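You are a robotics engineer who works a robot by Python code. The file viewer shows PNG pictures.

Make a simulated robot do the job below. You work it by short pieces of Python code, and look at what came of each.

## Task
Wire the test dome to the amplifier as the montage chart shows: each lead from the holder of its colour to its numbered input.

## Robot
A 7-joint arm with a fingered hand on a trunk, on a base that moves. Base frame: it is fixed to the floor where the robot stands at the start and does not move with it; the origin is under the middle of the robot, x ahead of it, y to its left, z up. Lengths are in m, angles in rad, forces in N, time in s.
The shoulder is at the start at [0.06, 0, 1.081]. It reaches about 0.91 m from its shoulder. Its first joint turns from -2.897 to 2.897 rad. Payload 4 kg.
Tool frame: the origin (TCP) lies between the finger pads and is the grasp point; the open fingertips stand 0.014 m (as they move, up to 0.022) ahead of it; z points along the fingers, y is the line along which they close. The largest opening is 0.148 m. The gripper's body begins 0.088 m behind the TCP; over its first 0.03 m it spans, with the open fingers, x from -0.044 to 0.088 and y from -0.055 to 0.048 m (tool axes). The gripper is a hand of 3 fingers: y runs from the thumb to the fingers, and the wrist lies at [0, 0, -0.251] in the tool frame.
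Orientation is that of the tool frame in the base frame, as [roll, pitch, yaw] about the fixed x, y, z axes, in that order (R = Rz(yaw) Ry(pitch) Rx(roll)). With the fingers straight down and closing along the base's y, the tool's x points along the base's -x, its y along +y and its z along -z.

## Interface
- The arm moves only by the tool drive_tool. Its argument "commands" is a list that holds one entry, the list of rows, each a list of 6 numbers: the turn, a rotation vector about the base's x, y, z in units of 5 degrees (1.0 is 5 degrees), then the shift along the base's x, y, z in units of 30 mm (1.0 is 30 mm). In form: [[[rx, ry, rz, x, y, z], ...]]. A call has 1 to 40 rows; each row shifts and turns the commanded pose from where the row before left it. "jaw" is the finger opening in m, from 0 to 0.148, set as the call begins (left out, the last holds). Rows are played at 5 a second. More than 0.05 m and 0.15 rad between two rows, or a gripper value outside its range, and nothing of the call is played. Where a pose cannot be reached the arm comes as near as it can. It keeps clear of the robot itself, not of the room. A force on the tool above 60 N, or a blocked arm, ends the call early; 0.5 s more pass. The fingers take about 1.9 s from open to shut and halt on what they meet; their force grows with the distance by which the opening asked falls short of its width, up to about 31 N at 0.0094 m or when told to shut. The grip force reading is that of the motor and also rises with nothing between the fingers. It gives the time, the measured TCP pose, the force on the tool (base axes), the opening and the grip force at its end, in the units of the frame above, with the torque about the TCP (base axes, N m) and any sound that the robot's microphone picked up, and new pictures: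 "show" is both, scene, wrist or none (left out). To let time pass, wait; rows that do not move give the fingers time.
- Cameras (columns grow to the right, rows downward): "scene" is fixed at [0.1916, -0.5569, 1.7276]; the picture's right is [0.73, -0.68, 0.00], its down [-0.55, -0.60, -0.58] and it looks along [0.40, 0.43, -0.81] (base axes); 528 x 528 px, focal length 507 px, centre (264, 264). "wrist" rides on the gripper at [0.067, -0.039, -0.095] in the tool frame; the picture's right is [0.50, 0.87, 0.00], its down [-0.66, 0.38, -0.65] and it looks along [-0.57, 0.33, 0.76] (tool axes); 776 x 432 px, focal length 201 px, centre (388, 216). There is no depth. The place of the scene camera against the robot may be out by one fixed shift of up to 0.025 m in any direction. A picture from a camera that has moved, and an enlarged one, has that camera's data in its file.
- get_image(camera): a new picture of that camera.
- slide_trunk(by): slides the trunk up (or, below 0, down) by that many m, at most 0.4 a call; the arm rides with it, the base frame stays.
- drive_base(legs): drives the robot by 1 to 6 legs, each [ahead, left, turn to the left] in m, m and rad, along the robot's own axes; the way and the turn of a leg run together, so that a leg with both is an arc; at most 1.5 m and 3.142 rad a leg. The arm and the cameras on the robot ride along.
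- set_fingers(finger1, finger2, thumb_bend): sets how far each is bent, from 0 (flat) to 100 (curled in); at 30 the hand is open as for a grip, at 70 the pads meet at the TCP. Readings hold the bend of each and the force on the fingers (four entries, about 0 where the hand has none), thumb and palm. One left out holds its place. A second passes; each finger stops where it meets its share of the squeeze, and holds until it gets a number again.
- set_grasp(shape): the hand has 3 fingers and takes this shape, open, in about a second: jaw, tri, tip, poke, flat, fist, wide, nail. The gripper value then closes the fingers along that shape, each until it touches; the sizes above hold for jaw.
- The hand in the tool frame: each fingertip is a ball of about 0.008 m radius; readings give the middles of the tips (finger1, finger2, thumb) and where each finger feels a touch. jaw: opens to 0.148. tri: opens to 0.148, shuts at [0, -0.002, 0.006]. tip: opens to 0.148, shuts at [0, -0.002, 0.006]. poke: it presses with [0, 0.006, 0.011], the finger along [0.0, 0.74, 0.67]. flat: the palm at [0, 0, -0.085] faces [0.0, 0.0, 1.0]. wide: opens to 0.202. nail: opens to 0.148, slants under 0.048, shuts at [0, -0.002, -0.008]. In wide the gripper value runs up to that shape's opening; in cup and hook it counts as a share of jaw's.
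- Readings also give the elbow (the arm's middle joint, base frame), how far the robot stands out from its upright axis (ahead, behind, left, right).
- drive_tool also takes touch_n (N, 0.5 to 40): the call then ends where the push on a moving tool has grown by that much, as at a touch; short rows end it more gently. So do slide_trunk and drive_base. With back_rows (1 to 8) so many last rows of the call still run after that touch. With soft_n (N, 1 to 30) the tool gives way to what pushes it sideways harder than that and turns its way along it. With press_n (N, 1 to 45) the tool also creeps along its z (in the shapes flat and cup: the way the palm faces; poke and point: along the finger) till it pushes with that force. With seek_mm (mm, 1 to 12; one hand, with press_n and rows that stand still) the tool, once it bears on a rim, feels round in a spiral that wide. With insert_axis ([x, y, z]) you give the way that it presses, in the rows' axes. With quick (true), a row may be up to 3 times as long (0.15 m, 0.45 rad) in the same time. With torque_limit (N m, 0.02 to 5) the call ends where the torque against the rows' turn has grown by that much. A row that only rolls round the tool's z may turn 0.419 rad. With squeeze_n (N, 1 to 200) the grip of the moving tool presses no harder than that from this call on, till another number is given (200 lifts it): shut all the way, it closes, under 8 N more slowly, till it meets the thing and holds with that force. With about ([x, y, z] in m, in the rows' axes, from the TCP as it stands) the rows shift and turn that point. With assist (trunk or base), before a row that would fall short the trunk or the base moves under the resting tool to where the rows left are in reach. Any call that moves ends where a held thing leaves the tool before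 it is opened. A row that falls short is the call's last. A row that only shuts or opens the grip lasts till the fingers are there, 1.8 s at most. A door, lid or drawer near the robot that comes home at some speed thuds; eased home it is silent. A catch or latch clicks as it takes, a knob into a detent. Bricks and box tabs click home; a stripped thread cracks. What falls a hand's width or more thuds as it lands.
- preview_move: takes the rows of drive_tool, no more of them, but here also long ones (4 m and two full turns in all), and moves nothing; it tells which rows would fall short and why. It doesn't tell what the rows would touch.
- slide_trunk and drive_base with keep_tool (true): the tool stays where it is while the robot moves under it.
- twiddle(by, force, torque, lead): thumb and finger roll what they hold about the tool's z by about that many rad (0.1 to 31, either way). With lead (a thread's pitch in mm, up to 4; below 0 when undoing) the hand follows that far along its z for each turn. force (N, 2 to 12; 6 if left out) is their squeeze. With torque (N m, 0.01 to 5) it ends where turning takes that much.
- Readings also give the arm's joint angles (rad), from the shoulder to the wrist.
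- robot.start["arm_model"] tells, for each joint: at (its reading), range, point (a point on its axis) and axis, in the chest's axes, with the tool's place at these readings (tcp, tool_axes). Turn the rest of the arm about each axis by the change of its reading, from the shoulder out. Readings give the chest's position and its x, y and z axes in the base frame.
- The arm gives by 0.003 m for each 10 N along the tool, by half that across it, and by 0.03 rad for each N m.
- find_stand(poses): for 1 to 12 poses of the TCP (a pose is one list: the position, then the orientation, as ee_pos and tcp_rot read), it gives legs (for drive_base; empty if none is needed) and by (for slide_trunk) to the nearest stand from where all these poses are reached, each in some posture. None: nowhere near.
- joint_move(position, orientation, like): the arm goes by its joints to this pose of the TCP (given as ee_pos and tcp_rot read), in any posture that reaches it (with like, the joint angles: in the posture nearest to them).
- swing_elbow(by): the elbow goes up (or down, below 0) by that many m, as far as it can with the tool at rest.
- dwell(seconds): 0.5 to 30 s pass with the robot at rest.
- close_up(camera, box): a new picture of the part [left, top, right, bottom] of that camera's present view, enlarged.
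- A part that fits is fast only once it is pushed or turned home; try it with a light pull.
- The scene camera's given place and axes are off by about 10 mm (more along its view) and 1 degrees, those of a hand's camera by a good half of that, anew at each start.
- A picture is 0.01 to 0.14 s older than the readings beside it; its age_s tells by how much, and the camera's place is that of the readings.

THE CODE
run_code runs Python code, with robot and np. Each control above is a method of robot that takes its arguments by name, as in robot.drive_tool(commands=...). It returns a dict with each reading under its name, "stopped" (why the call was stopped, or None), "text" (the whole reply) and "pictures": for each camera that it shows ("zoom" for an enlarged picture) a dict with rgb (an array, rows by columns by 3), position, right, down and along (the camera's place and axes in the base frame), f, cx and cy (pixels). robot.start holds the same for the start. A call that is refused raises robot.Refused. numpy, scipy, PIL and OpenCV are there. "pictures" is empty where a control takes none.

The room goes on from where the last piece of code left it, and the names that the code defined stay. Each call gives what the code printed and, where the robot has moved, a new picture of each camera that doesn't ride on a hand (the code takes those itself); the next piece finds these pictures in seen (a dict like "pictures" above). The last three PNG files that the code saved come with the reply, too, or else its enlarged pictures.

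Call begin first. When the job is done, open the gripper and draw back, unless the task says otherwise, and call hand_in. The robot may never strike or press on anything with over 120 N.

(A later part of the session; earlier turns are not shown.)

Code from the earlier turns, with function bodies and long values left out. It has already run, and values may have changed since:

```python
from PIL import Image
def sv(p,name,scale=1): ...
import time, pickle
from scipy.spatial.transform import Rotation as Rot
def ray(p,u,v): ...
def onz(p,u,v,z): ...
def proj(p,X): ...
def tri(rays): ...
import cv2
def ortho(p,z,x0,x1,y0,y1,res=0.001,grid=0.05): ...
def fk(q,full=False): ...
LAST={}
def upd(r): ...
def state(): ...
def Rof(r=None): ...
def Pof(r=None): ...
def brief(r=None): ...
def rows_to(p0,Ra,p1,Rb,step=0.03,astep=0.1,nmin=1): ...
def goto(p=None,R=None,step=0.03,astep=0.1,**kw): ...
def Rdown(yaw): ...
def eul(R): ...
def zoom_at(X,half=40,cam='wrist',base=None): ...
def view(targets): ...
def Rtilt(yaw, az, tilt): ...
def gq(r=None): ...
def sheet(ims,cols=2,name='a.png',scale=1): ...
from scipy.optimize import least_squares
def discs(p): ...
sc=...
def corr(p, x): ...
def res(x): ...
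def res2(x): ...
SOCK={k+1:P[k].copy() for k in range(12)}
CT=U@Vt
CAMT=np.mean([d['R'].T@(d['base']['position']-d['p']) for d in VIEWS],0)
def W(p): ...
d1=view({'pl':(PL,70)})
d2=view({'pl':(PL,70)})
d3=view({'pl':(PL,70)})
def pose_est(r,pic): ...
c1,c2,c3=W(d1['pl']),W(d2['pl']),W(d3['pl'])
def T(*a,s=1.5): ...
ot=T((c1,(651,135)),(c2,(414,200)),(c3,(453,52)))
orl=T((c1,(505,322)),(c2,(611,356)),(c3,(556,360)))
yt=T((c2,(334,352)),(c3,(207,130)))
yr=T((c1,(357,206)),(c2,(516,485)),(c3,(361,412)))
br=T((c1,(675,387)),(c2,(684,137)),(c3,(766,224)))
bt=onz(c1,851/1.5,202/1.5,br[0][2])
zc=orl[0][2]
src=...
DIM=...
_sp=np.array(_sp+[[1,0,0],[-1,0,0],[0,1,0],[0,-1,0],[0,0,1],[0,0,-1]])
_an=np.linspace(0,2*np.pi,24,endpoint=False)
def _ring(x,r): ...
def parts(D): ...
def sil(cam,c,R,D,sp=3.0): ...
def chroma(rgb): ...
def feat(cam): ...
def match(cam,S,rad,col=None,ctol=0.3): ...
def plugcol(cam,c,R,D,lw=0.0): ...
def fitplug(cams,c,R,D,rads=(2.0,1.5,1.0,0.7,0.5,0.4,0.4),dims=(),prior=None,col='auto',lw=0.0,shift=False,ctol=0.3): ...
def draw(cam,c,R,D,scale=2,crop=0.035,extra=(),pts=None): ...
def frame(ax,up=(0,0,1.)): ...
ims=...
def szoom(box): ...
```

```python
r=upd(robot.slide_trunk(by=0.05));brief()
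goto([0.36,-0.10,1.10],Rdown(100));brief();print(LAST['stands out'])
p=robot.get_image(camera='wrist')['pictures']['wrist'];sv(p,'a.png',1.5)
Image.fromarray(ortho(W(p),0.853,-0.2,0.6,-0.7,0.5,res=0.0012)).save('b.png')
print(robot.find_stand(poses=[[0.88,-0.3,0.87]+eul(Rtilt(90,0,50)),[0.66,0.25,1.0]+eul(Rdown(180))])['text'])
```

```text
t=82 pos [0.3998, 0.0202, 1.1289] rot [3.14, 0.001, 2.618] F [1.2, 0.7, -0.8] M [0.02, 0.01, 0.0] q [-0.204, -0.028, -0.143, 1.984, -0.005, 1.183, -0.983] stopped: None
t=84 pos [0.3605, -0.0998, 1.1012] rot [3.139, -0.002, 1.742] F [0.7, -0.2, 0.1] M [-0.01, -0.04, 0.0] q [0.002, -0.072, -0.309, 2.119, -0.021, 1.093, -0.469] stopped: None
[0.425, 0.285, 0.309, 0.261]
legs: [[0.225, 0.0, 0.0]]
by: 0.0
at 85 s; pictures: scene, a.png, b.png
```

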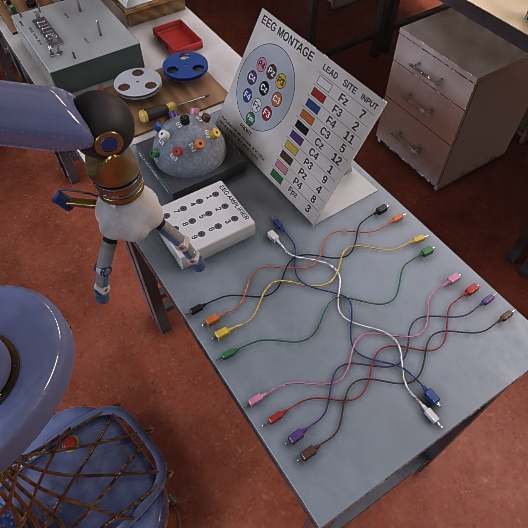

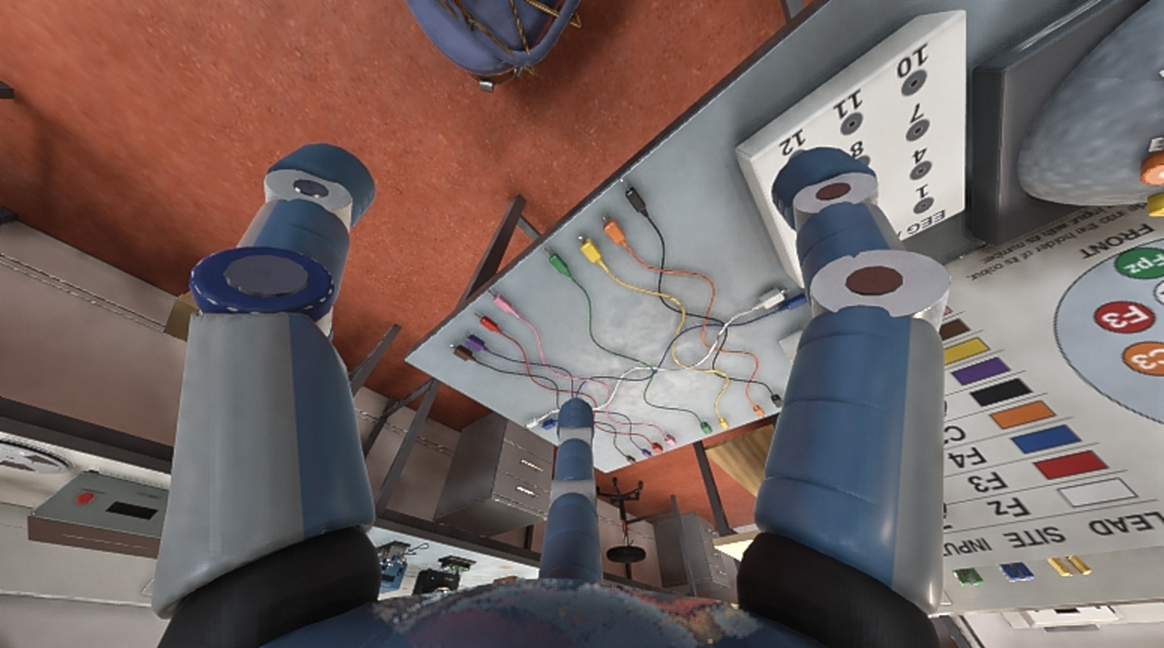

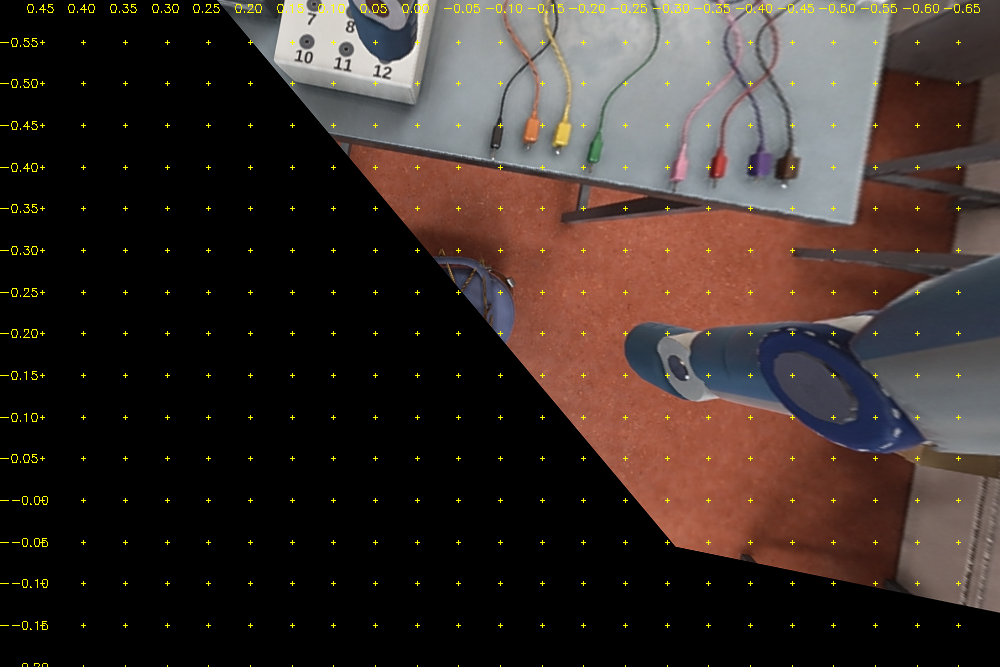

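```python
goto([0.40,-0.10,1.05],Rdown(0));brief()
pa=W(robot.get_image(camera='wrist')['pictures']['wrist']);sv(pa,'a.png',1.5)
goto([0.34,-0.30,1.0],Rdown(-60));brief()
pb=W(robot.get_image(camera='wrist')['pictures']['wrist']);sv(pb,'b.png',1.5)
```

```text
t=89 pos [0.3994, -0.1012, 1.0485] rot [-3.141, 0.002, 0.001] F [-0.8, -0.5, -0.8] M [0.0, 0.0, -0.01] q [-0.007, 0.112, -0.314, 2.091, 0.045, 0.948, 1.237] stopped: None
t=91 pos [0.3408, -0.3, 0.9997] rot [-3.138, 0.004, -1.041] F [-0.3, 0.4, 0.7] M [0.02, 0.02, -0.01] q [0.293, 0.396, -0.634, 1.957, 0.304, 0.888, 1.527] stopped: None
at 91 s; pictures: scene, a.png, b.png
```

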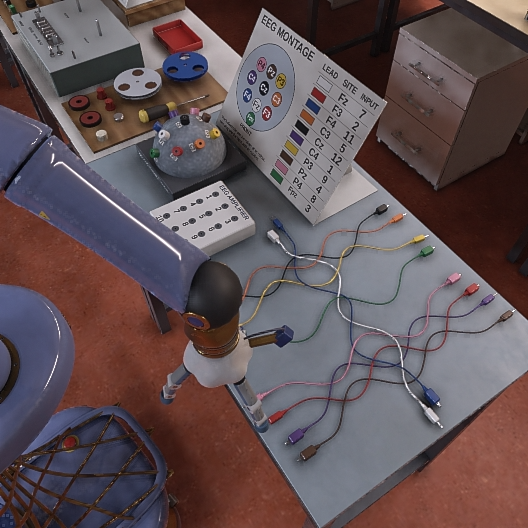

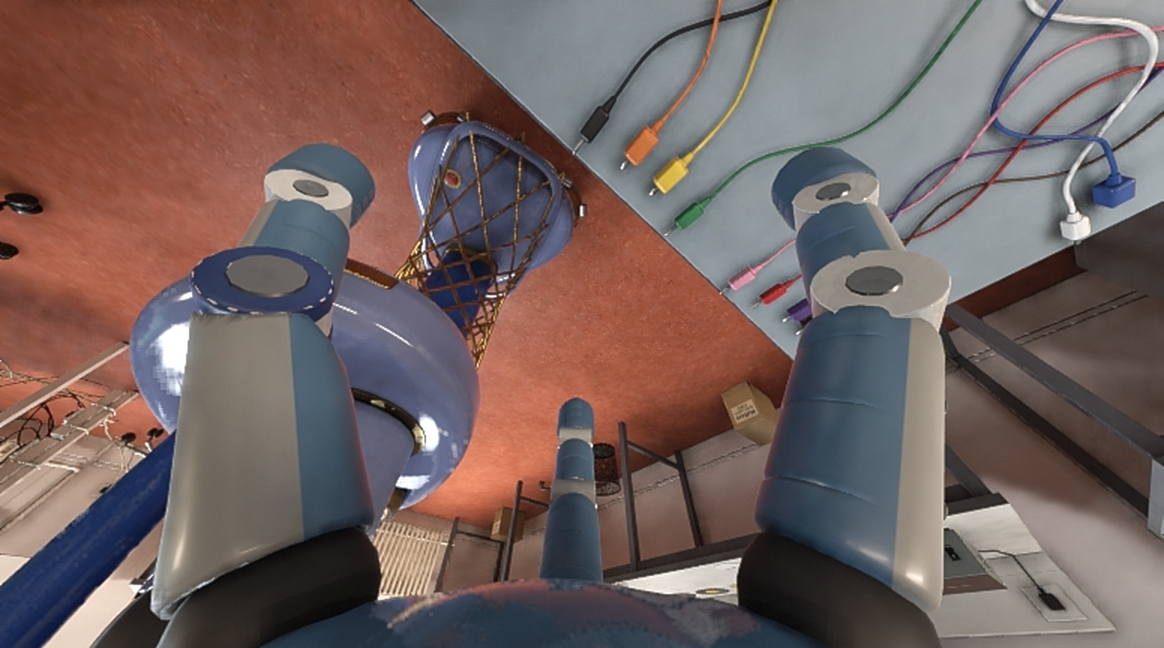

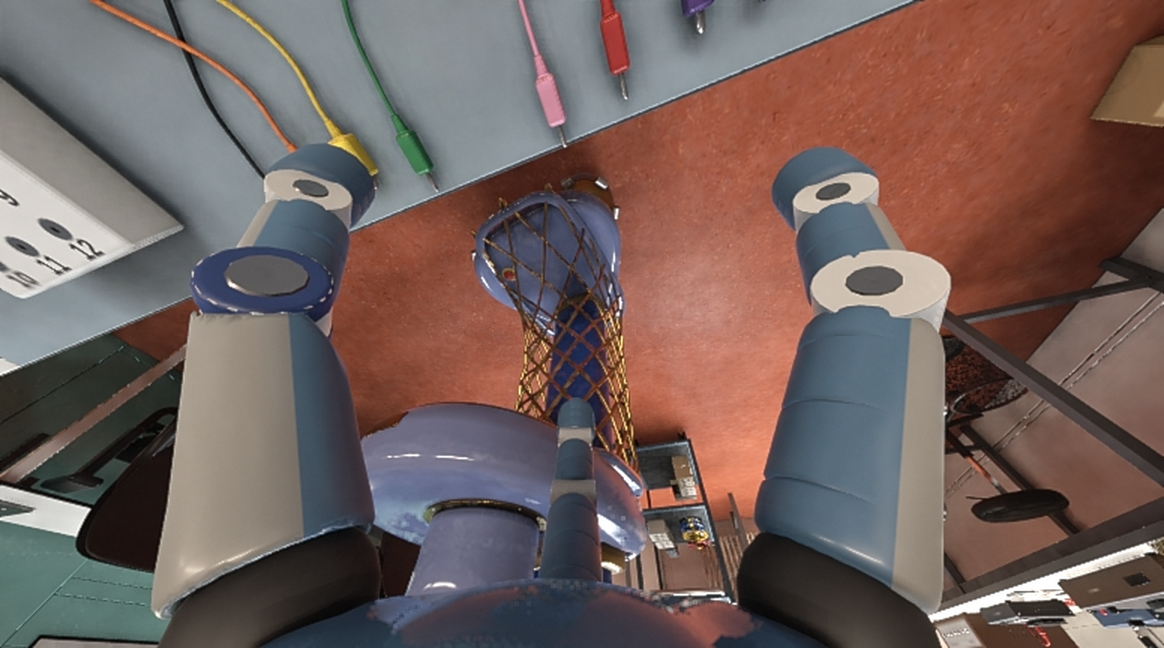

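```python
S=robot.get_image(camera='scene')['pictures']['scene']
sheet([ortho(p,0.95,-0.15,0.5,-0.35,0.3,res=0.0013) for p in (pa,pb,S)],3,'a.png')
print(LAST['chest position'],LAST['stands out'])
```

```text
[-0.0005, -0.0002, 1.1313] [0.437, 0.285, 0.309, 0.391]
at 91 s; pictures: a.png
```

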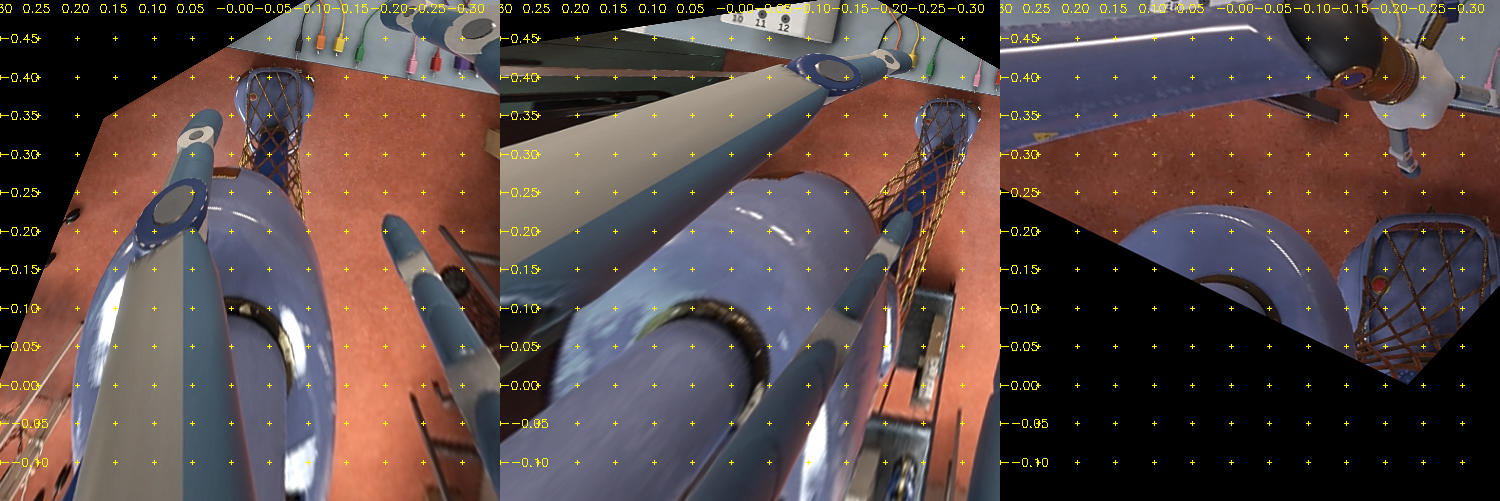

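```python
src=src.replace("np.log(rgb.mean(2,keepdims=True)+15)*0.8],2).astype(np.float32)","np.log(rgb.mean(2,keepdims=True)+15)*0.8],2).astype(np.float32);cam['_g']=rgb/150")
src=src.replace("g[:,2:-2]=np.linalg.norm(pr[:,4:]-pr[:,:-4],axis=2)","pg=cv2.remap(cam['_g'],U,V,cv2.INTER_LINEAR,borderMode=cv2.BORDER_REPLICATE);g[:,2:-2]=np.linalg.norm(pg[:,4:]-pg[:,:-4],axis=2)")
src=src.replace("w=np.clip((gm-0.04)/0.12,0,1)*ok","w=np.clip((gm-0.03)/0.10,0,1)*ok")
open('plugfit.py','w').write(src);exec(src)
c1,c2,c3=W(d1['pl']),W(d2['pl']),W(d3['pl']);KN={}
for nm,tip,rel,kind,cs in [('or',ot[0],orl[0],'thick',[c1,c2,c3]),('ye',yt[0],yr[0],'thick',[c1,c2,c3]),('bk',bt,br[0],'slim',[c1,c2,c3])]:
    R=frame(tip-rel);c=rel+R[:,0]*0.022
    F=fitplug(cs,c,R,DIM[kind],dims=('w','L','rc','pl','pr','rl','r0','r1'),shift=0.0003,lw=0.3 if nm=='bk' else 0);KN[nm]=F
    print(nm,F['c']+F['sh'].mean(0),Rot.from_matrix(F['R']).as_euler('xyz',degrees=True),{k:round(float(v)*1e3,2) for k,v in F['D'].items()},F['n'],F['rms'])
# scene calibration
zc_=dict(S);zc_.update(f=2059.1,cx=503.6,cy=422.4)
pts=[(SOCK[k],(np.array(v)-[503.6,422.4])/2059.1) for k,v in sc.items()]
zz=lambda u,v:(np.array([170+u*200/1056,190+v*200/1056])-264)/S['f']
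pts+=[(ot[0],zz(172,714)),(orl[0],zz(278,657)),(yt[0],zz(225,784)),(yr[0],zz(333,729)),(br[0],zz(193,601)),(bt,zz(76,664))]
def rs(x):
    c=corr(S,x);return np.r_[np.concatenate([(proj(c,X)-264)/S['f']-u for X,u in pts])/0.0005,x[:3]/0.02,x[3:]/0.02]
s=least_squares(rs,np.zeros(6),x_scale=0.01);print(s.x,np.abs(s.fun).max());SX=s.x.copy()
def SC(p): return corr(p,SX)
```

```text
or [ 0.4412 -0.1347  0.8598] [ -1.5014   0.1249 169.6767] {'w': 14.71, 'L': 25.92, 'rc': 3.05, 'pl': 7.77, 'pr': 2.71, 'rl': 9.3, 'r0': 3.87, 'r1': 2.35} 671 0.08264010243167387
ye [ 0.4366 -0.1705  0.8596] [  0.1035   0.3749 167.6502] {'w': 15.05, 'L': 26.04, 'rc': 3.31, 'pl': 6.86, 'pr': 2.75, 'rl': 9.37, 'r0': 3.79, 'r1': 2.25} 661 0.06731280785439667
bk [ 0.434  -0.0942  0.8581] [  2.0595  -1.0046 170.4475] {'w': 10.82, 'L': 24.81, 'rc': 1.31, 'pl': 13.93, 'pr': 1.6, 'rl': 10.7, 'r0': 4.08, 'r1': 2.33} 515 0.08453573095822838
[-0.0068  0.0085  0.0075  0.0011  0.0036  0.0045] 3.0009112653913426
at 91 s; pictures: none, as the robot has not moved
```

```python
DIM={'thick':dict(w=0.0148,L=0.026,rc=0.003,pl=0.009,pr=0.0027,rl=0.0097,r0=0.004,r1=0.0023),
     'slim':dict(w=0.011,L=0.025,rc=0.002,pl=0.014,pr=0.00165,rl=0.010,r0=0.004,r1=0.0023)}
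ZT=0.8524
def Rgrasp(az,th,opt='T'):
    a=np.array([np.cos(np.radians(az)),np.sin(np.radians(az)),0]);t=np.radians(th);Z=np.array([0,0,1.])
    z=a*np.sin(t)-Z*np.cos(t);u=a*np.cos(t)+Z*np.sin(t);y=-u;R=np.stack([np.cross(y,z),y,z],1)
    if opt=='F1': R=R@Rot.from_euler('z',-120,degrees=True).as_matrix()
    return R
UT={'T':np.array([0,-1.,0]),'F1':np.array([np.cos(np.pi/6),0.5,0])}
print(Rgrasp(0,55,'F1')@UT['F1'],Rgrasp(0,55,'T')@UT['T'])
def prev(*poses):
    p,R=Pof(),Rof();rows=[]
    for p2,R2 in poses:
        rows+=rows_to(p,R,p2,R2,step=1,astep=1.5);p,R=np.array(p2),R2
    return robot.preview_move(commands=[[list(map(float,x)) for x in rows]])['text']
goto([0.36,-0.2,1.05],Rdown(90))
r=upd(robot.drive_base(legs=[[0.10,0,0]]));print(r['text'])
for o in ('T','F1'):
    print(o,prev(([0.45,-0.21,0.95],Rgrasp(172,55,o)),([0.417,-0.207,0.867],Rgrasp(172,55,o))))
```

```text
[ 0.5736 -0.      0.8192] [0.5736 0.     0.8192]
time_s: 98.5
ee_pos: [0.4589, -0.2001, 1.0534]
tcp_rot: [3.138, 0.004, 1.567]
wrist_force: [0.0, -1.5, -0.1]
moment: [-0.03, 0.01, -0.01]
grip_width: 0.1474
grasp_force: 0.2
shape: jaw
bend: [30.0, 30.0, 30.0]
finger forces: [0.0, 0.0, 0.0, 0.0, 0.0, 0.0]
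fingertips: [[0.0711, 0.0397, 0.0061], [-0.0707, 0.0414, 0.0056], [0.0008, -0.0822, 0.0062]]
joint angles: [0.382, 0.117, -0.218, 2.075, 0.031, 0.948, -0.614]
elbow: [0.2233, -0.0339, 1.4602]
trunk travel left (down, up): [-0.566, 0.024]
robot x, y, heading: [0.1006, 0.0011, 0.002]
stands out: [0.416, 0.319, 0.309, 0.283]
chest position: [0.0999, -0.0001, 1.1315]
chest axes: [[1.0, 0.0, -0.0004], [0.0, 1.0, 0.0], [0.0004, 0.0, 1.0]]
T every row is in reach
fingertips at the last pose, as now bent (base frame): [[0.445, -0.139, 0.83], [0.425, -0.28, 0.829], [0.365, -0.2, 0.93]]
F1 every row is in reach
fingertips at the last pose, as now bent (base frame): [[0.366, -0.2, 0.93], [0.445, -0.139, 0.829], [0.425, -0.28, 0.83]]
at 98 s; pictures: scene
```

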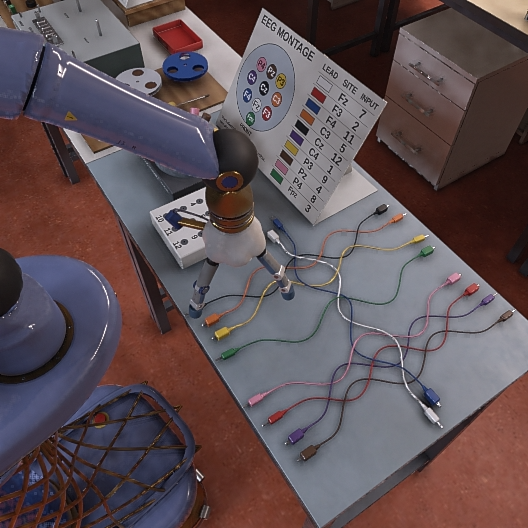

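```python
def jaw(j,n=2,**kw): return upd(robot.drive_tool(commands=[[[0]*6]*n],jaw=j,**kw))
def tcp_for(c,a,R,opt,kind,back=0.002,h=0.008):
    r=(DIM[kind]['w']/2+0.008)/np.cos(np.pi/6)
    pin=-UT[opt]*r*0.5+np.array([0,0,0.006])
    P=np.array(c)-np.array(a)*back;P[2]=ZT+h
    return P-R@pin
def wz(X,half=36):
    b=robot.get_image(camera='wrist')['pictures']['wrist'];z=zoom_at(X,half,base=W(b));return W(z),b
def sz(X,half=44):
    b=robot.get_image(camera='scene')['pictures']['scene'];return SC(zoom_at(X,half,cam='scene',base=SC(b)))
def avec(az): return np.array([np.cos(np.radians(az)),np.sin(np.radians(az)),0])
def fit_table(cam,c,az,kind,lw=0.0,rads=(3,2,1.5,1,0.7,0.5,0.4)):
    c=np.array(c,float);c[2]=ZT+DIM[kind]['w']/2
    return fitplug([cam],c,frame(avec(az)),DIM[kind],rads=rads,prior=(np.array([0.01,0.01,0.0003]),np.array([0.01,0.01,0.5])),lw=lw)
def azof(R): return np.degrees(np.arctan2(R[1,0],R[0,0]))
upd(robot.set_grasp(shape='jaw'));jaw(0.026,8)
c=np.array([0.4169,-0.2072,ZT+0.0055]);az=170;Rg=Rgrasp(az,55,'T')
pg=tcp_for(c,avec(az),Rg,'T','slim')
goto(pg+[0.02,0,0.10],Rg);goto(pg+[0,0,0.03],Rg);brief()
z,b=wz(c,45);F=fit_table(z,c,az,'slim');print(F['c'],azof(F['R']),F['n'],F['rms'])
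sv(b,'a.png',1.5);sheet([draw(z,F['c'],F['R'],F['D']),sz(c)],2,'b.png')
```

```text
t=107 pos [0.4194, -0.2078, 0.9007] rot [-2.184, 0.002, 1.399] F [-0.5, -0.5, 0.6] M [0.0, -0.04, 0.04] q [0.325, 1.009, -0.232, 1.517, -0.108, 1.543, -0.316] stopped: None
[ 0.414  -0.2053  0.8579] 172.48229050605863 47 0.1164725350574772
at 107 s; pictures: scene, a.png, b.png
```

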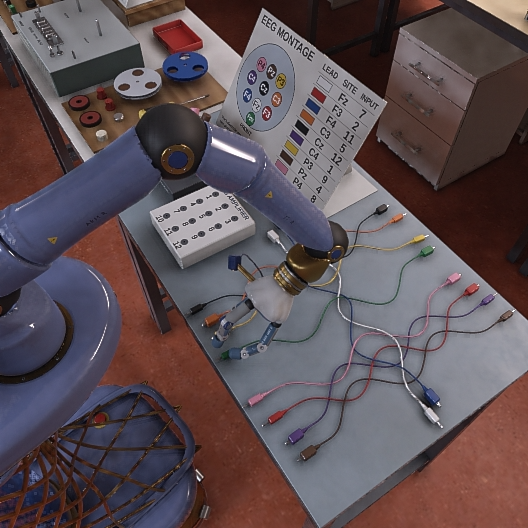

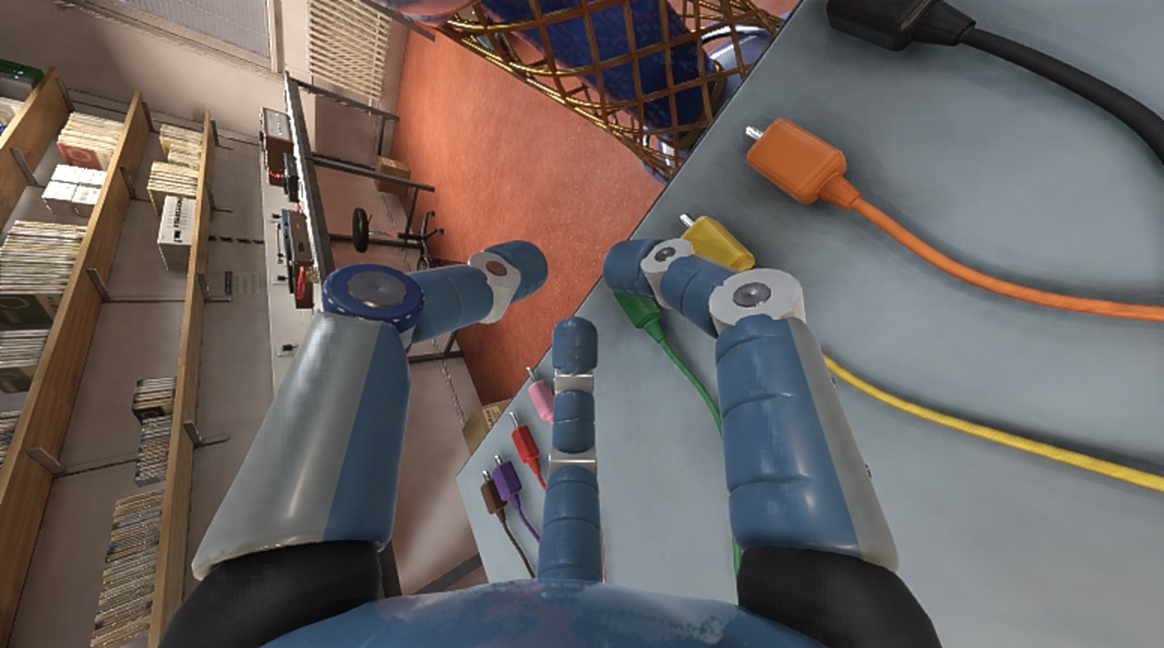

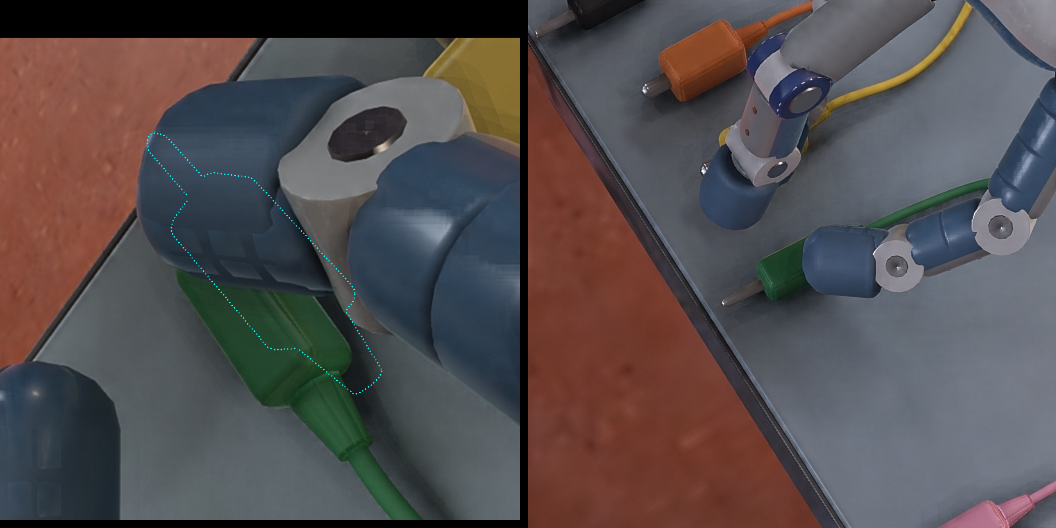

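```python
F=fit_table(c2,onz(c2,288/1.5,513/1.5,0.858),170,'slim');print(F['c'],azof(F['R']),F['n'],F['rms'])
zs=sz(c);F2=fit_table(zs,F['c'],azof(F['R']),'slim',rads=(2,1.5,1,0.7));print(F2['c'],azof(F2['R']),F2['n'],F2['rms'])
sheet([draw(c2,F['c'],F['R'],F['D']),draw(z,F['c'],F['R'],F['D']),draw(zs,F['c'],F['R'],F['D'])],3,'b.png')
```

```text
[ 0.4168 -0.2101  0.858 ] 166.63230593149214 237 0.13200106741614767
[ 0.4173 -0.2089  0.8579] 166.09409522021477 133 0.12712709960173138
at 107 s; pictures: b.png
```

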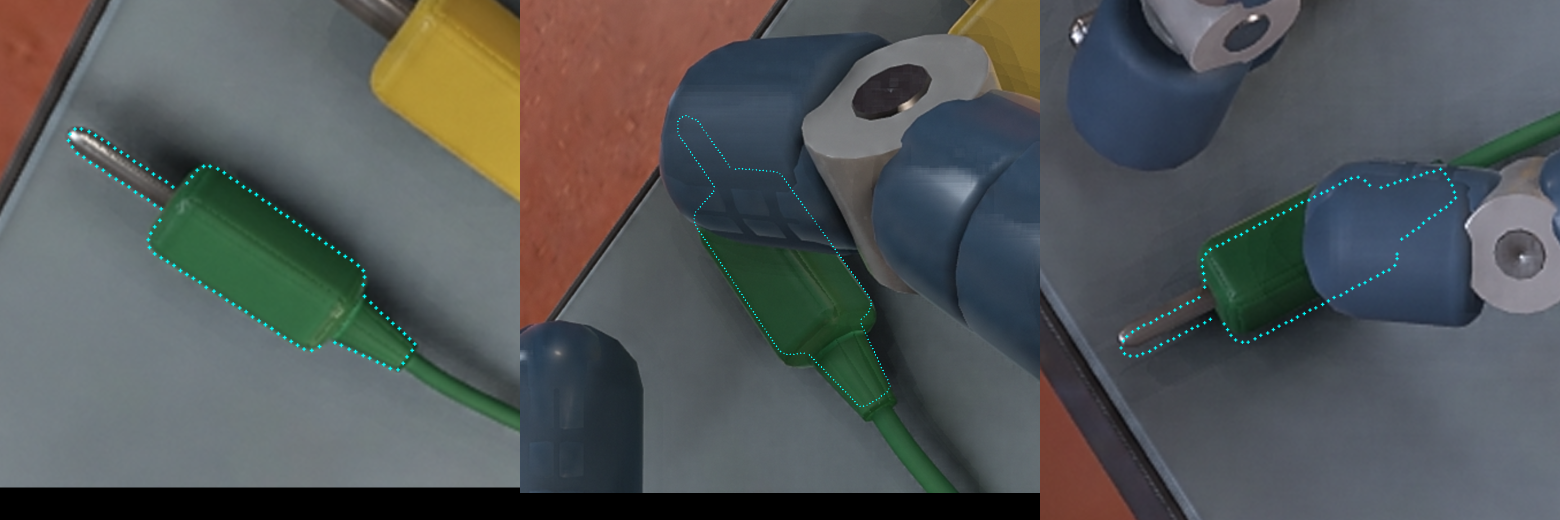

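```python
c=np.array([0.4175,-0.2096,ZT+0.0055]);az=166.5;Rg=Rgrasp(az,55,'T')
pg=tcp_for(c,avec(az),Rg,'T','slim');print(pg)
goto(pg+[0,0,0.012],Rg);brief()
r=goto(pg+[0,0,-0.004],Rg,step=0.002,touch_n=2.5);print(r['text'])
z,b=wz(c,45);sheet([draw(z,c,frame(avec(az)),DIM['slim']),sz(c)],2,'b.png')
```

```text
[ 0.4199 -0.2102  0.8702]
t=108 pos [0.4191, -0.2095, 0.8828] rot [-2.183, 0.005, 1.332] F [0.3, -0.3, 0.8] M [0.04, -0.03, -0.02] q [0.356, 1.063, -0.232, 1.473, -0.07, 1.541, -0.295] stopped: None
STOP stopped in row 8: the force on the tool changed by as much as was asked; the commanded pose now lies on the row's line, as far along as the tool got
time_s: 109.7
ee_pos: [0.4205, -0.2109, 0.8713]
tcp_rot: [-2.186, 0.004, 1.331]
wrist_force: [0.1, 0.2, 2.1]
moment: [0.01, -0.01, 0.03]
grip_width: 0.0249
grasp_force: 0.0
shape: jaw
bend: [63.0, 63.0, 63.0]
finger forces: [1.5, 1.3, 0.0, 0.1, 0.0, 0.0]
fingertips: [[0.0185, 0.0087, 0.0065], [-0.0179, 0.0105, 0.0063], [-0.0001, -0.0202, 0.0063]]
touch: [[0.0215, 0.0161, 0.0106], [-0.0211, 0.0173, 0.0114], -]
joint angles: [0.36, 1.093, -0.229, 1.454, -0.066, 1.529, -0.291]
elbow: [0.45, -0.121, 1.2535]
joints allow a turn about the tool's z of: [4.189, -3.491]
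trunk travel left (down, up): [-0.566, 0.024]
robot x, y, heading: [0.1002, 0.0011, 0.002]
stands out: [0.583, 0.319, 0.309, 0.315]
chest position: [0.0987, 0.0003, 1.1311]
chest axes: [[1.0, 0.0, 0.0], [0.0, 1.0, -0.0001], [0.0, 0.0001, 1.0]]
stopped in row 8: the force on the tool changed by as much as was asked; the commanded pose now lies on the row's line, as far along as the tool got
at 110 s; pictures: scene, b.png
```

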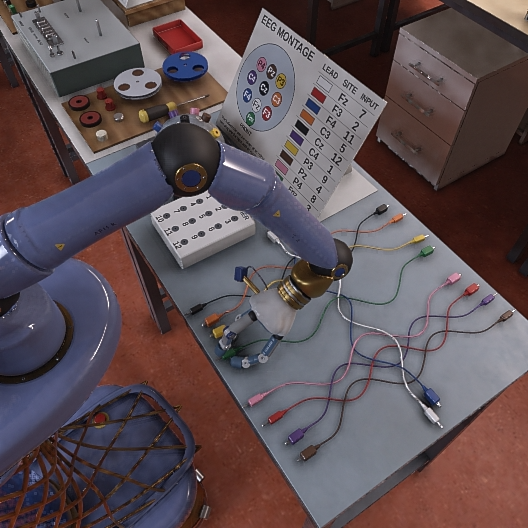

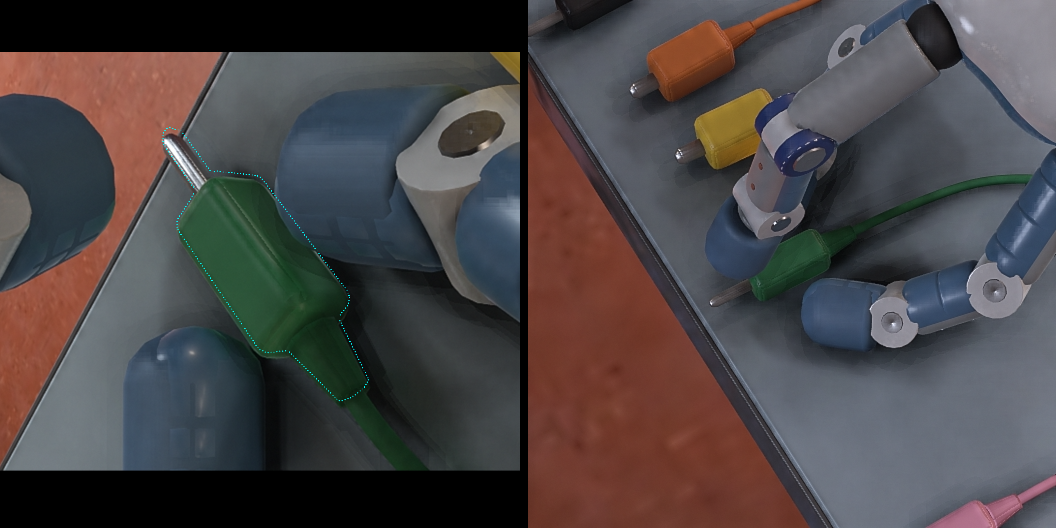

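```python
def hand(r=None):
    r=r or LAST
    print('w',r['grip_width'],'gf',r['grasp_force'],'bend',r['bend'],'ff',r['finger forces'],'F',r['wrist_force'],'\n  tips',r['fingertips'],'\n  touch',r.get('touch'))
r=jaw(0.0,6,squeeze_n=15);hand();brief()
z,b=wz(c,45);sheet([draw(z,c,frame(avec(az)),DIM['slim']),sz(c)],2,'b.png')
```

```text
w 0.0054 gf 14.8 bend [68.0, 69.0, 73.0] ff [12.8, 12.3, 0.1, 0.1, 8.0, 0.0] F [0.7, -0.4, -0.6] 
  tips [[0.0117, 0.0049, 0.0051], [-0.0096, 0.0039, 0.0049], [-0.0001, -0.0027, 0.0032]] 
  touch [[0.0076, 0.0039, 0.0045], [-0.0046, 0.0036, 0.0047], [0.0002, 0.001, 0.0057]]
t=112 pos [0.4207, -0.2109, 0.8713] rot [-2.177, 0.0, 1.333] F [0.7, -0.4, -0.6] M [0.01, 0.01, 0.01] q [0.361, 1.1, -0.227, 1.445, -0.066, 1.539, -0.295] stopped: None
at 112 s; pictures: scene, b.png
```

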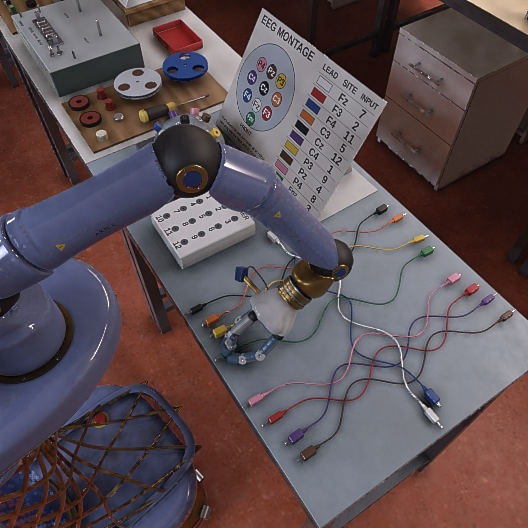

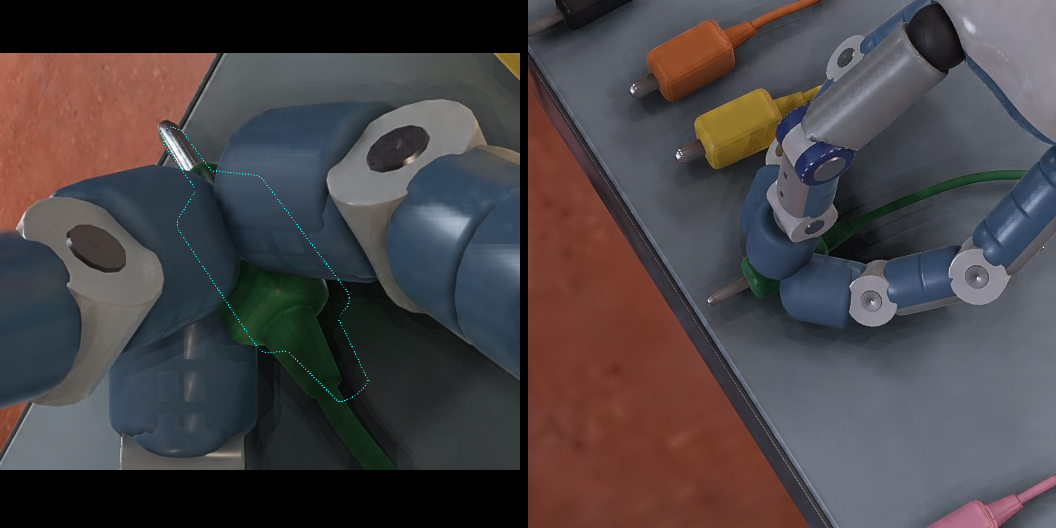

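```python
goto(Pof()+[0,0,0.04],step=0.008);hand();brief()
c_=Pof()+Rof()@[0,0.005,0.006]
z,b=wz(c_,40);sv(z,'a.png');sheet([sz(c_,44)],1,'b.png',1.5)
```

```text
w 0.0054 gf 15.2 bend [68.0, 69.0, 73.0] ff [13.8, 13.4, 0.1, 0.1, 6.6, 0.0] F [1.0, -0.3, 0.0] 
  tips [[0.0117, 0.0049, 0.0051], [-0.0096, 0.0039, 0.0049], [-0.0001, -0.0027, 0.0032]] 
  touch [[0.0077, 0.0048, 0.0046], [-0.0055, 0.0037, 0.0046], [-0.0004, 0.0019, 0.0058]]
t=114 pos [0.4198, -0.212, 0.907] rot [-2.178, 0.001, 1.332] F [1.0, -0.3, 0.0] M [0.04, -0.04, 0.0] q [0.354, 1.011, -0.237, 1.482, -0.08, 1.588, -0.307] stopped: None
at 114 s; pictures: scene, a.png, b.png
```

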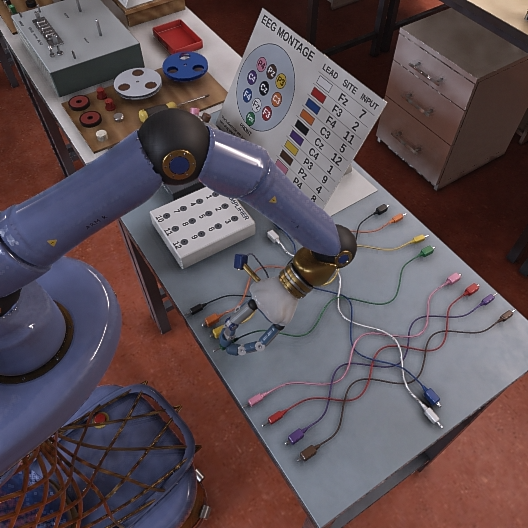

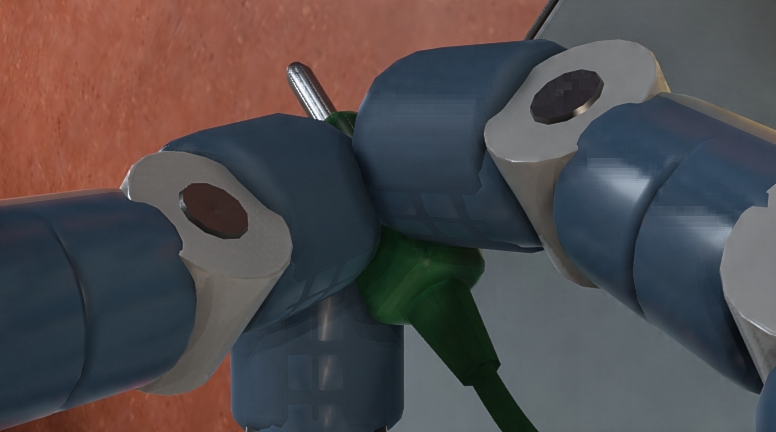

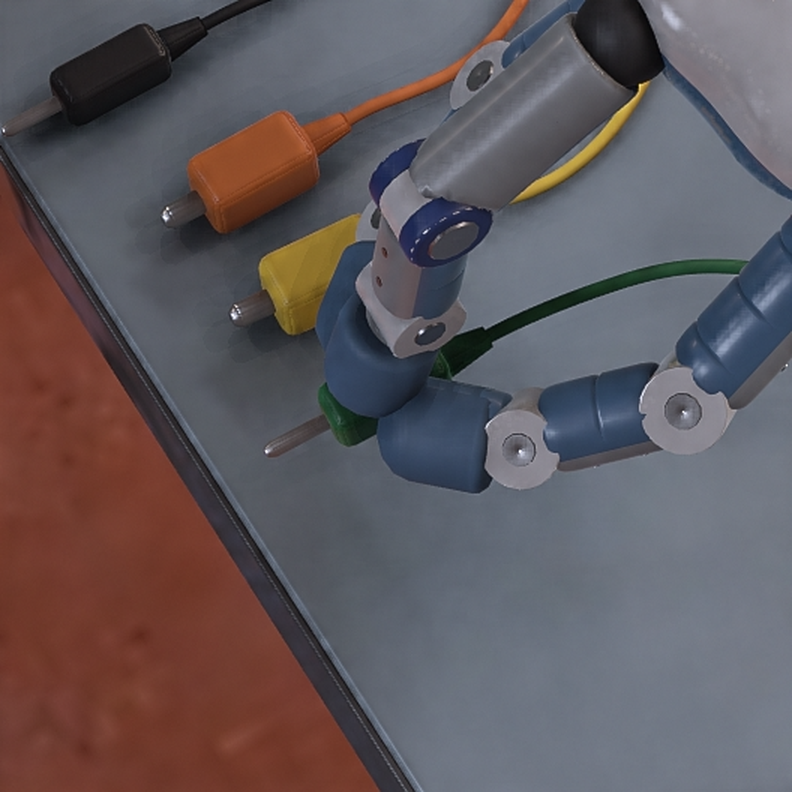

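```python
def relcol(cam,c,R,D,lw=0.0):
    P=parts(D)[2]*[1,0.5,0.5];uv=proj(cam,P@R.T+c).astype(np.int32);m=np.zeros(cam['rgb'].shape[:2],np.uint8);cv2.fillConvexPoly(m,cv2.convexHull(uv),1)
    return np.r_[np.median(feat(cam)[m>0],0),lw]
def toolpose(b):
    pc,R=pose_est(None,b);return pc,R
zs=sz(c_,44)
pt,Rt=toolpose(b)
tip,e1=tri([ray(z,293,65),ray(zs,266/1.5,454/1.5)]);rel,e2=tri([ray(z,481,376),ray(zs,488/1.5,337/1.5)])
print(e1,e2,np.linalg.norm(tip-rel),Rt.T@(tip-pt),Rt.T@(rel-pt),(tip-rel)/np.linalg.norm(tip-rel))
for roll in (0,20,-20):
    R_=frame(tip-rel)@Rot.from_euler('x',roll,degrees=True).as_matrix();cc=rel+R_[:,0]*0.0225
    col=relcol(z,cc,R_,DIM['slim'])
    F=fitplug([z,zs],cc,R_,DIM['slim'],col=col,shift=0.001,rads=(1.5,1,0.7,0.5,0.4,0.4),ctol=0.45)
    print(roll,Rt.T@(F['c']-pt),Rt.T@F['R'][:,0],Rot.from_matrix(F['R']).as_euler('xyz',degrees=True),F['n'],F['rms'],F['sh'],F['sd'])
    if roll==0:F0=F
F=F0
sheet([draw(cm,F['c']+F['sh'][i],F['R'],F['D'],pts=F['data'][i][2]) for i,cm in enumerate([z,zs])],2,'a.png')
```

```text
[np.float64(0.0010737845245312261), np.float64(0.0010737845245312326)] [np.float64(0.001164919573344803), np.float64(0.0011649195733447611)] 0.04951135573647363 [ 0.0026 -0.0079  0.0311] [ 0.002   0.0167 -0.0118] [-0.9657  0.2451 -0.0857]
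0 [0.0011 0.0064 0.0083] [ 0.0131 -0.5045  0.8633] [  0.2667   4.4044 165.6123] 245 0.09329442523116417 [[ 0.      0.      0.    ]
 [-0.0006  0.0023  0.0008]] [0.2977 0.2053 0.3982 2.1518 0.6116 0.1911]
20 [0.0011 0.0064 0.0084] [ 0.0131 -0.5045  0.8633] [  0.0615   4.4037 165.6114] 246 0.09327216453426225 [[ 0.      0.      0.    ]
 [-0.0006  0.0023  0.0008]] [0.2955 0.2018 0.3926 2.1326 0.6087 0.1895]
-20 [0.0011 0.0064 0.0083] [ 0.013  -0.5045  0.8633] [  0.1838   4.4063 165.6135] 244 0.09367674755206667 [[ 0.      0.      0.    ]
 [-0.0006  0.0023  0.0008]] [0.3001 0.2072 0.4012 2.1649 0.6148 0.1919]
at 114 s; pictures: a.png
```

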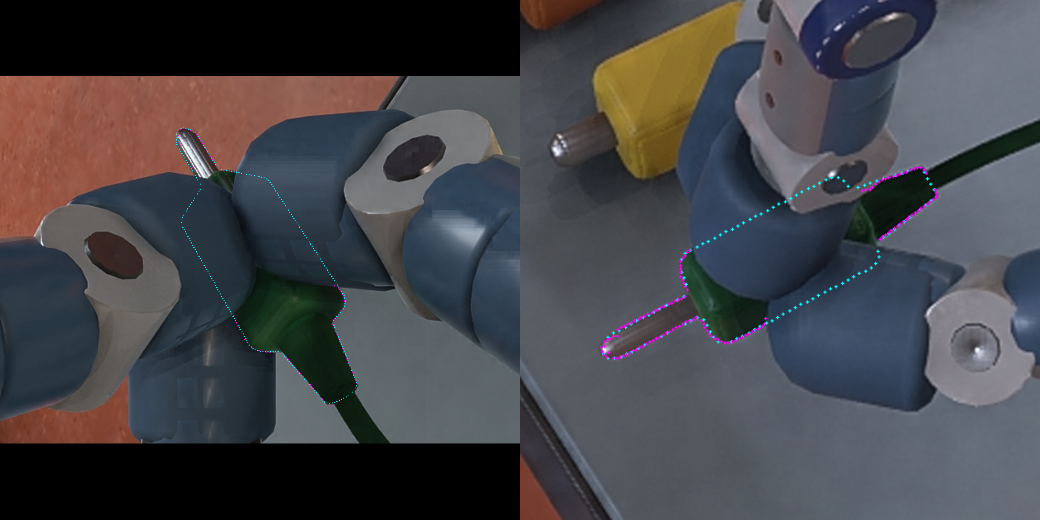

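```python
bw=W(b)
def onplane_tool(cam,u,v,n,d,pt,Rt):
    o,dd=ray(cam,u,v);o=Rt.T@(o-pt);dd=Rt.T@dd;n=np.array(n,float);return o+dd*(d-o@n)/(dd@n)
zs2=dict(zs);zs2['position']=zs['position']-F['sh'][1]
for hw in (0.007,0.008,0.009):
    print(hw,'thumb DIP wrist',onplane_tool(z,213,209,[1,0,0],hw,pt,Rt),'scene',onplane_tool(zs2,427/1.5,331/1.5,[1,0,0],-hw,pt,Rt),'PIP scene',onplane_tool(zs2,454/1.5,239/1.5,[1,0,0],-hw-0.001,pt,Rt))
n1=[0.5,-0.866,0];n2=[0.5,0.866,0]
print('f1 DIP',onplane_tool(z,567,97,n1,0.008,pt,Rt));print('f2 DIP',onplane_tool(zs2,518/1.5,450/1.5,n2,-0.008,pt,Rt),'PIP',onplane_tool(zs2,683/1.5,410/1.5,n2,-0.009,pt,Rt))
sv(b,'a.png',1.5);sheet([sz(Pof()+Rof()@[0,0,-0.07],70)],1,'b.png',1.5)
```

```text
0.007 thumb DIP wrist [ 0.007  -0.0157 -0.0137] scene [-0.007  -0.0164 -0.0157] PIP scene [-0.008  -0.0387 -0.0397]
0.008 thumb DIP wrist [ 0.008  -0.016  -0.0152] scene [-0.008  -0.0183 -0.0166] PIP scene [-0.009  -0.0405 -0.0404]
0.009 thumb DIP wrist [ 0.009  -0.0163 -0.0166] scene [-0.009  -0.0202 -0.0174] PIP scene [-0.01   -0.0424 -0.0412]
f1 DIP [ 0.0295  0.0078 -0.007 ]
f2 DIP [-0.0275  0.0067 -0.0094] PIP [-0.0411  0.0133 -0.0402]
at 114 s; pictures: a.png, b.png
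```

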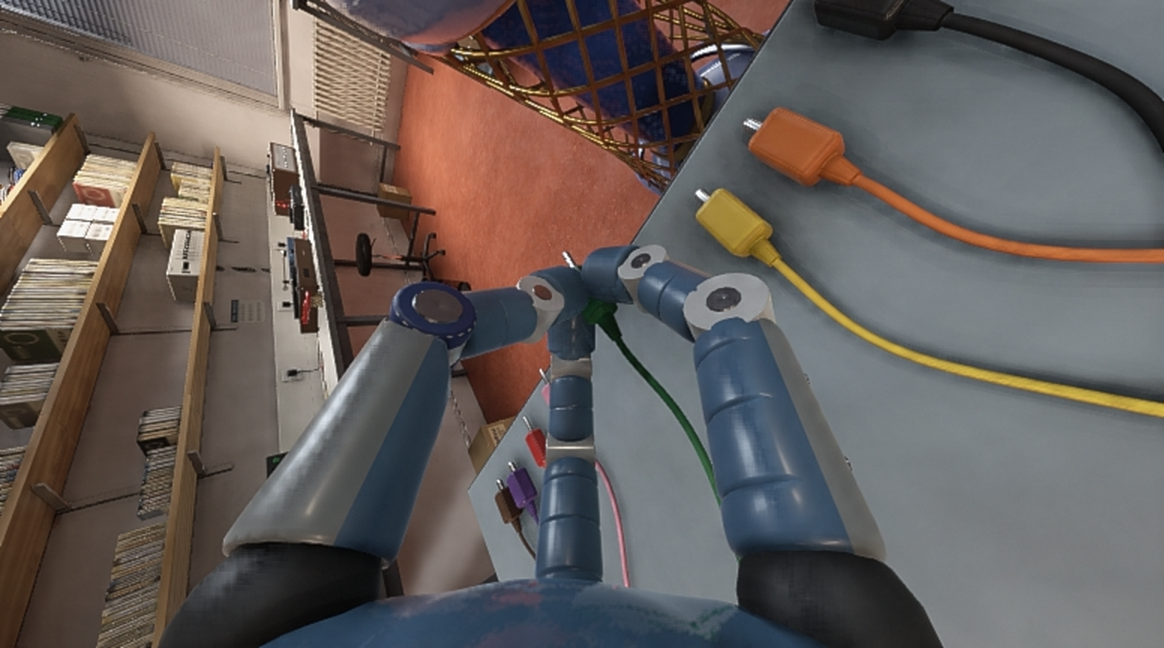

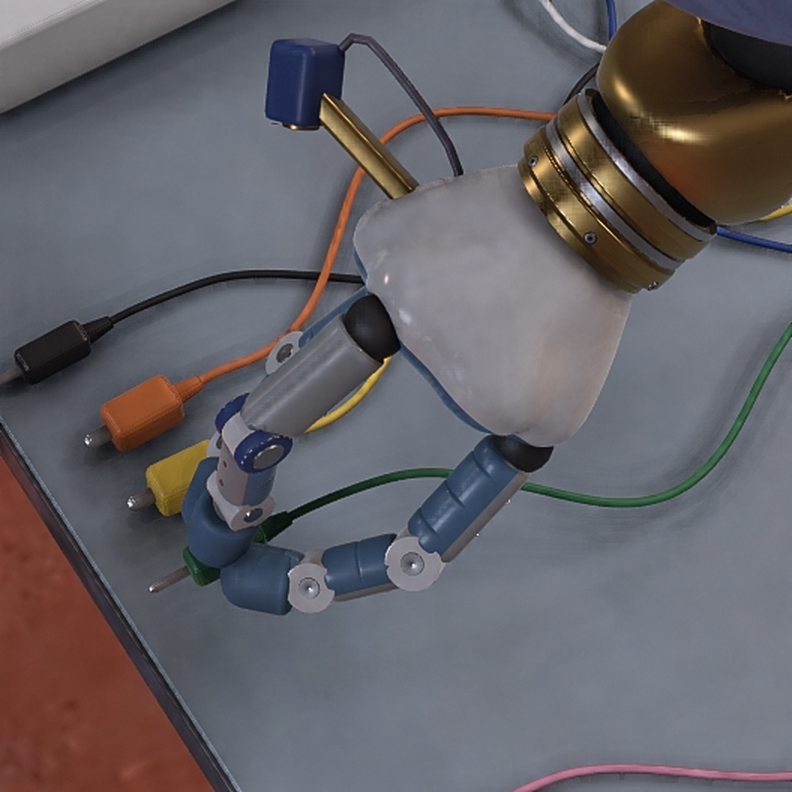

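```python
H=dict(c=Rt.T@(F['c']-pt),R=Rt.T@F['R'],kind='slim',opt='T')
def tip_t(H): D=DIM[H['kind']];return H['c']+H['R'][:,0]*(D['L']/2+D['pl'])
def Rins(H,axis,gap):
    # axis: way the pin points; gap: world direction that the cable gap should face
    a=H['R'][:,0];g=-UT[H['opt']];g=g-a*(g@a);g/=np.linalg.norm(g)
    A=np.array(axis,float);A/=np.linalg.norm(A);G=np.array(gap,float);G=G-A*(G@A);G/=np.linalg.norm(G)
    return np.stack([A,G,np.cross(A,G)],1)@np.stack([a,g,np.cross(a,g)],1).T
DN=np.array([0,0,-1.])
Ri=Rins(H,DN,avec(-60));pi_=SOCK[3]+[0,0,0.012]-Ri@tip_t(H)
Rm=Rins(H,DN,avec(-20))
print(prev(([0.46,-0.19,0.99],Rm),(pi_+[0,0,0.05],Ri),(pi_,Ri)))
t=time.time()
goto([0.43,-0.205,0.95],step=0.015)
goto([0.47,-0.18,1.0],Rm,step=0.015,astep=0.08);brief()
goto(pi_+[0,0,0.05],Ri,step=0.015,astep=0.08);brief()
goto(pi_,Ri,step=0.01);brief();hand();print(time.time()-t)
z,b=wz(Pof()+Rof()@[0,0,0.02],45);pt,Rt=toolpose(b);zs=sz(Pof(),44)
sheet([draw(cm,pt+Rt@H['c'],Rt@H['R'],DIM['slim'],crop=0.05,extra=[SOCK[3]]) for cm in (z,zs)],2,'a.png',1.4)
```

```text
would fall short: row 1, 2 (row 1: joint 4 at its end (1 is at the shoulder); short by 0.003 m and 0.052 rad; another posture of the arm reaches the last pose; with assist the robot looks for a place from which the rows are in reach)
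fingertips at the last pose, as now bent (base frame): [[0.632, 0.014, 0.94], [0.612, 0.004, 0.94], [0.617, 0.015, 0.938]]
t=119 pos [0.4702, -0.1798, 0.9988] rot [2.646, 0.011, 1.221] F [-0.2, 0.6, 0.4] M [0.05, 0.04, -0.01] q [0.414, -0.009, -0.188, 2.559, 0.794, 0.152, -1.016] stopped: None
t=123 pos [0.6168, 0.0115, 0.9899] rot [2.611, 0.015, 0.513] F [1.0, 0.0, -0.2] M [0.01, 0.03, 0.01] q [-0.187, 0.436, 0.138, 1.976, -0.84, 0.827, 1.977] stopped: None
t=126 pos [0.6173, 0.0152, 0.9378] rot [2.611, 0.013, 0.515] F [-0.2, -0.5, 0.2] M [0.01, -0.03, 0.0] q [-0.236, 0.545, 0.089, 1.997, -0.932, 0.733, 2.114] stopped: None
w 0.0047 gf 14.1 bend [68.0, 69.0, 72.0] ff [17.4, 16.9, 0.0, 0.0, 3.6, 0.0] F [-0.2, -0.5, 0.2] 
  tips [[0.0117, 0.0049, 0.0051], [-0.0096, 0.0039, 0.0049], [-0.0003, -0.0034, 0.004]] 
  touch [[0.0069, 0.0044, 0.0054], [-0.0048, 0.0044, 0.0053], [-0.0002, 0.0015, 0.0056]]
38.685484170913696
at 126 s; pictures: scene, a.png
```

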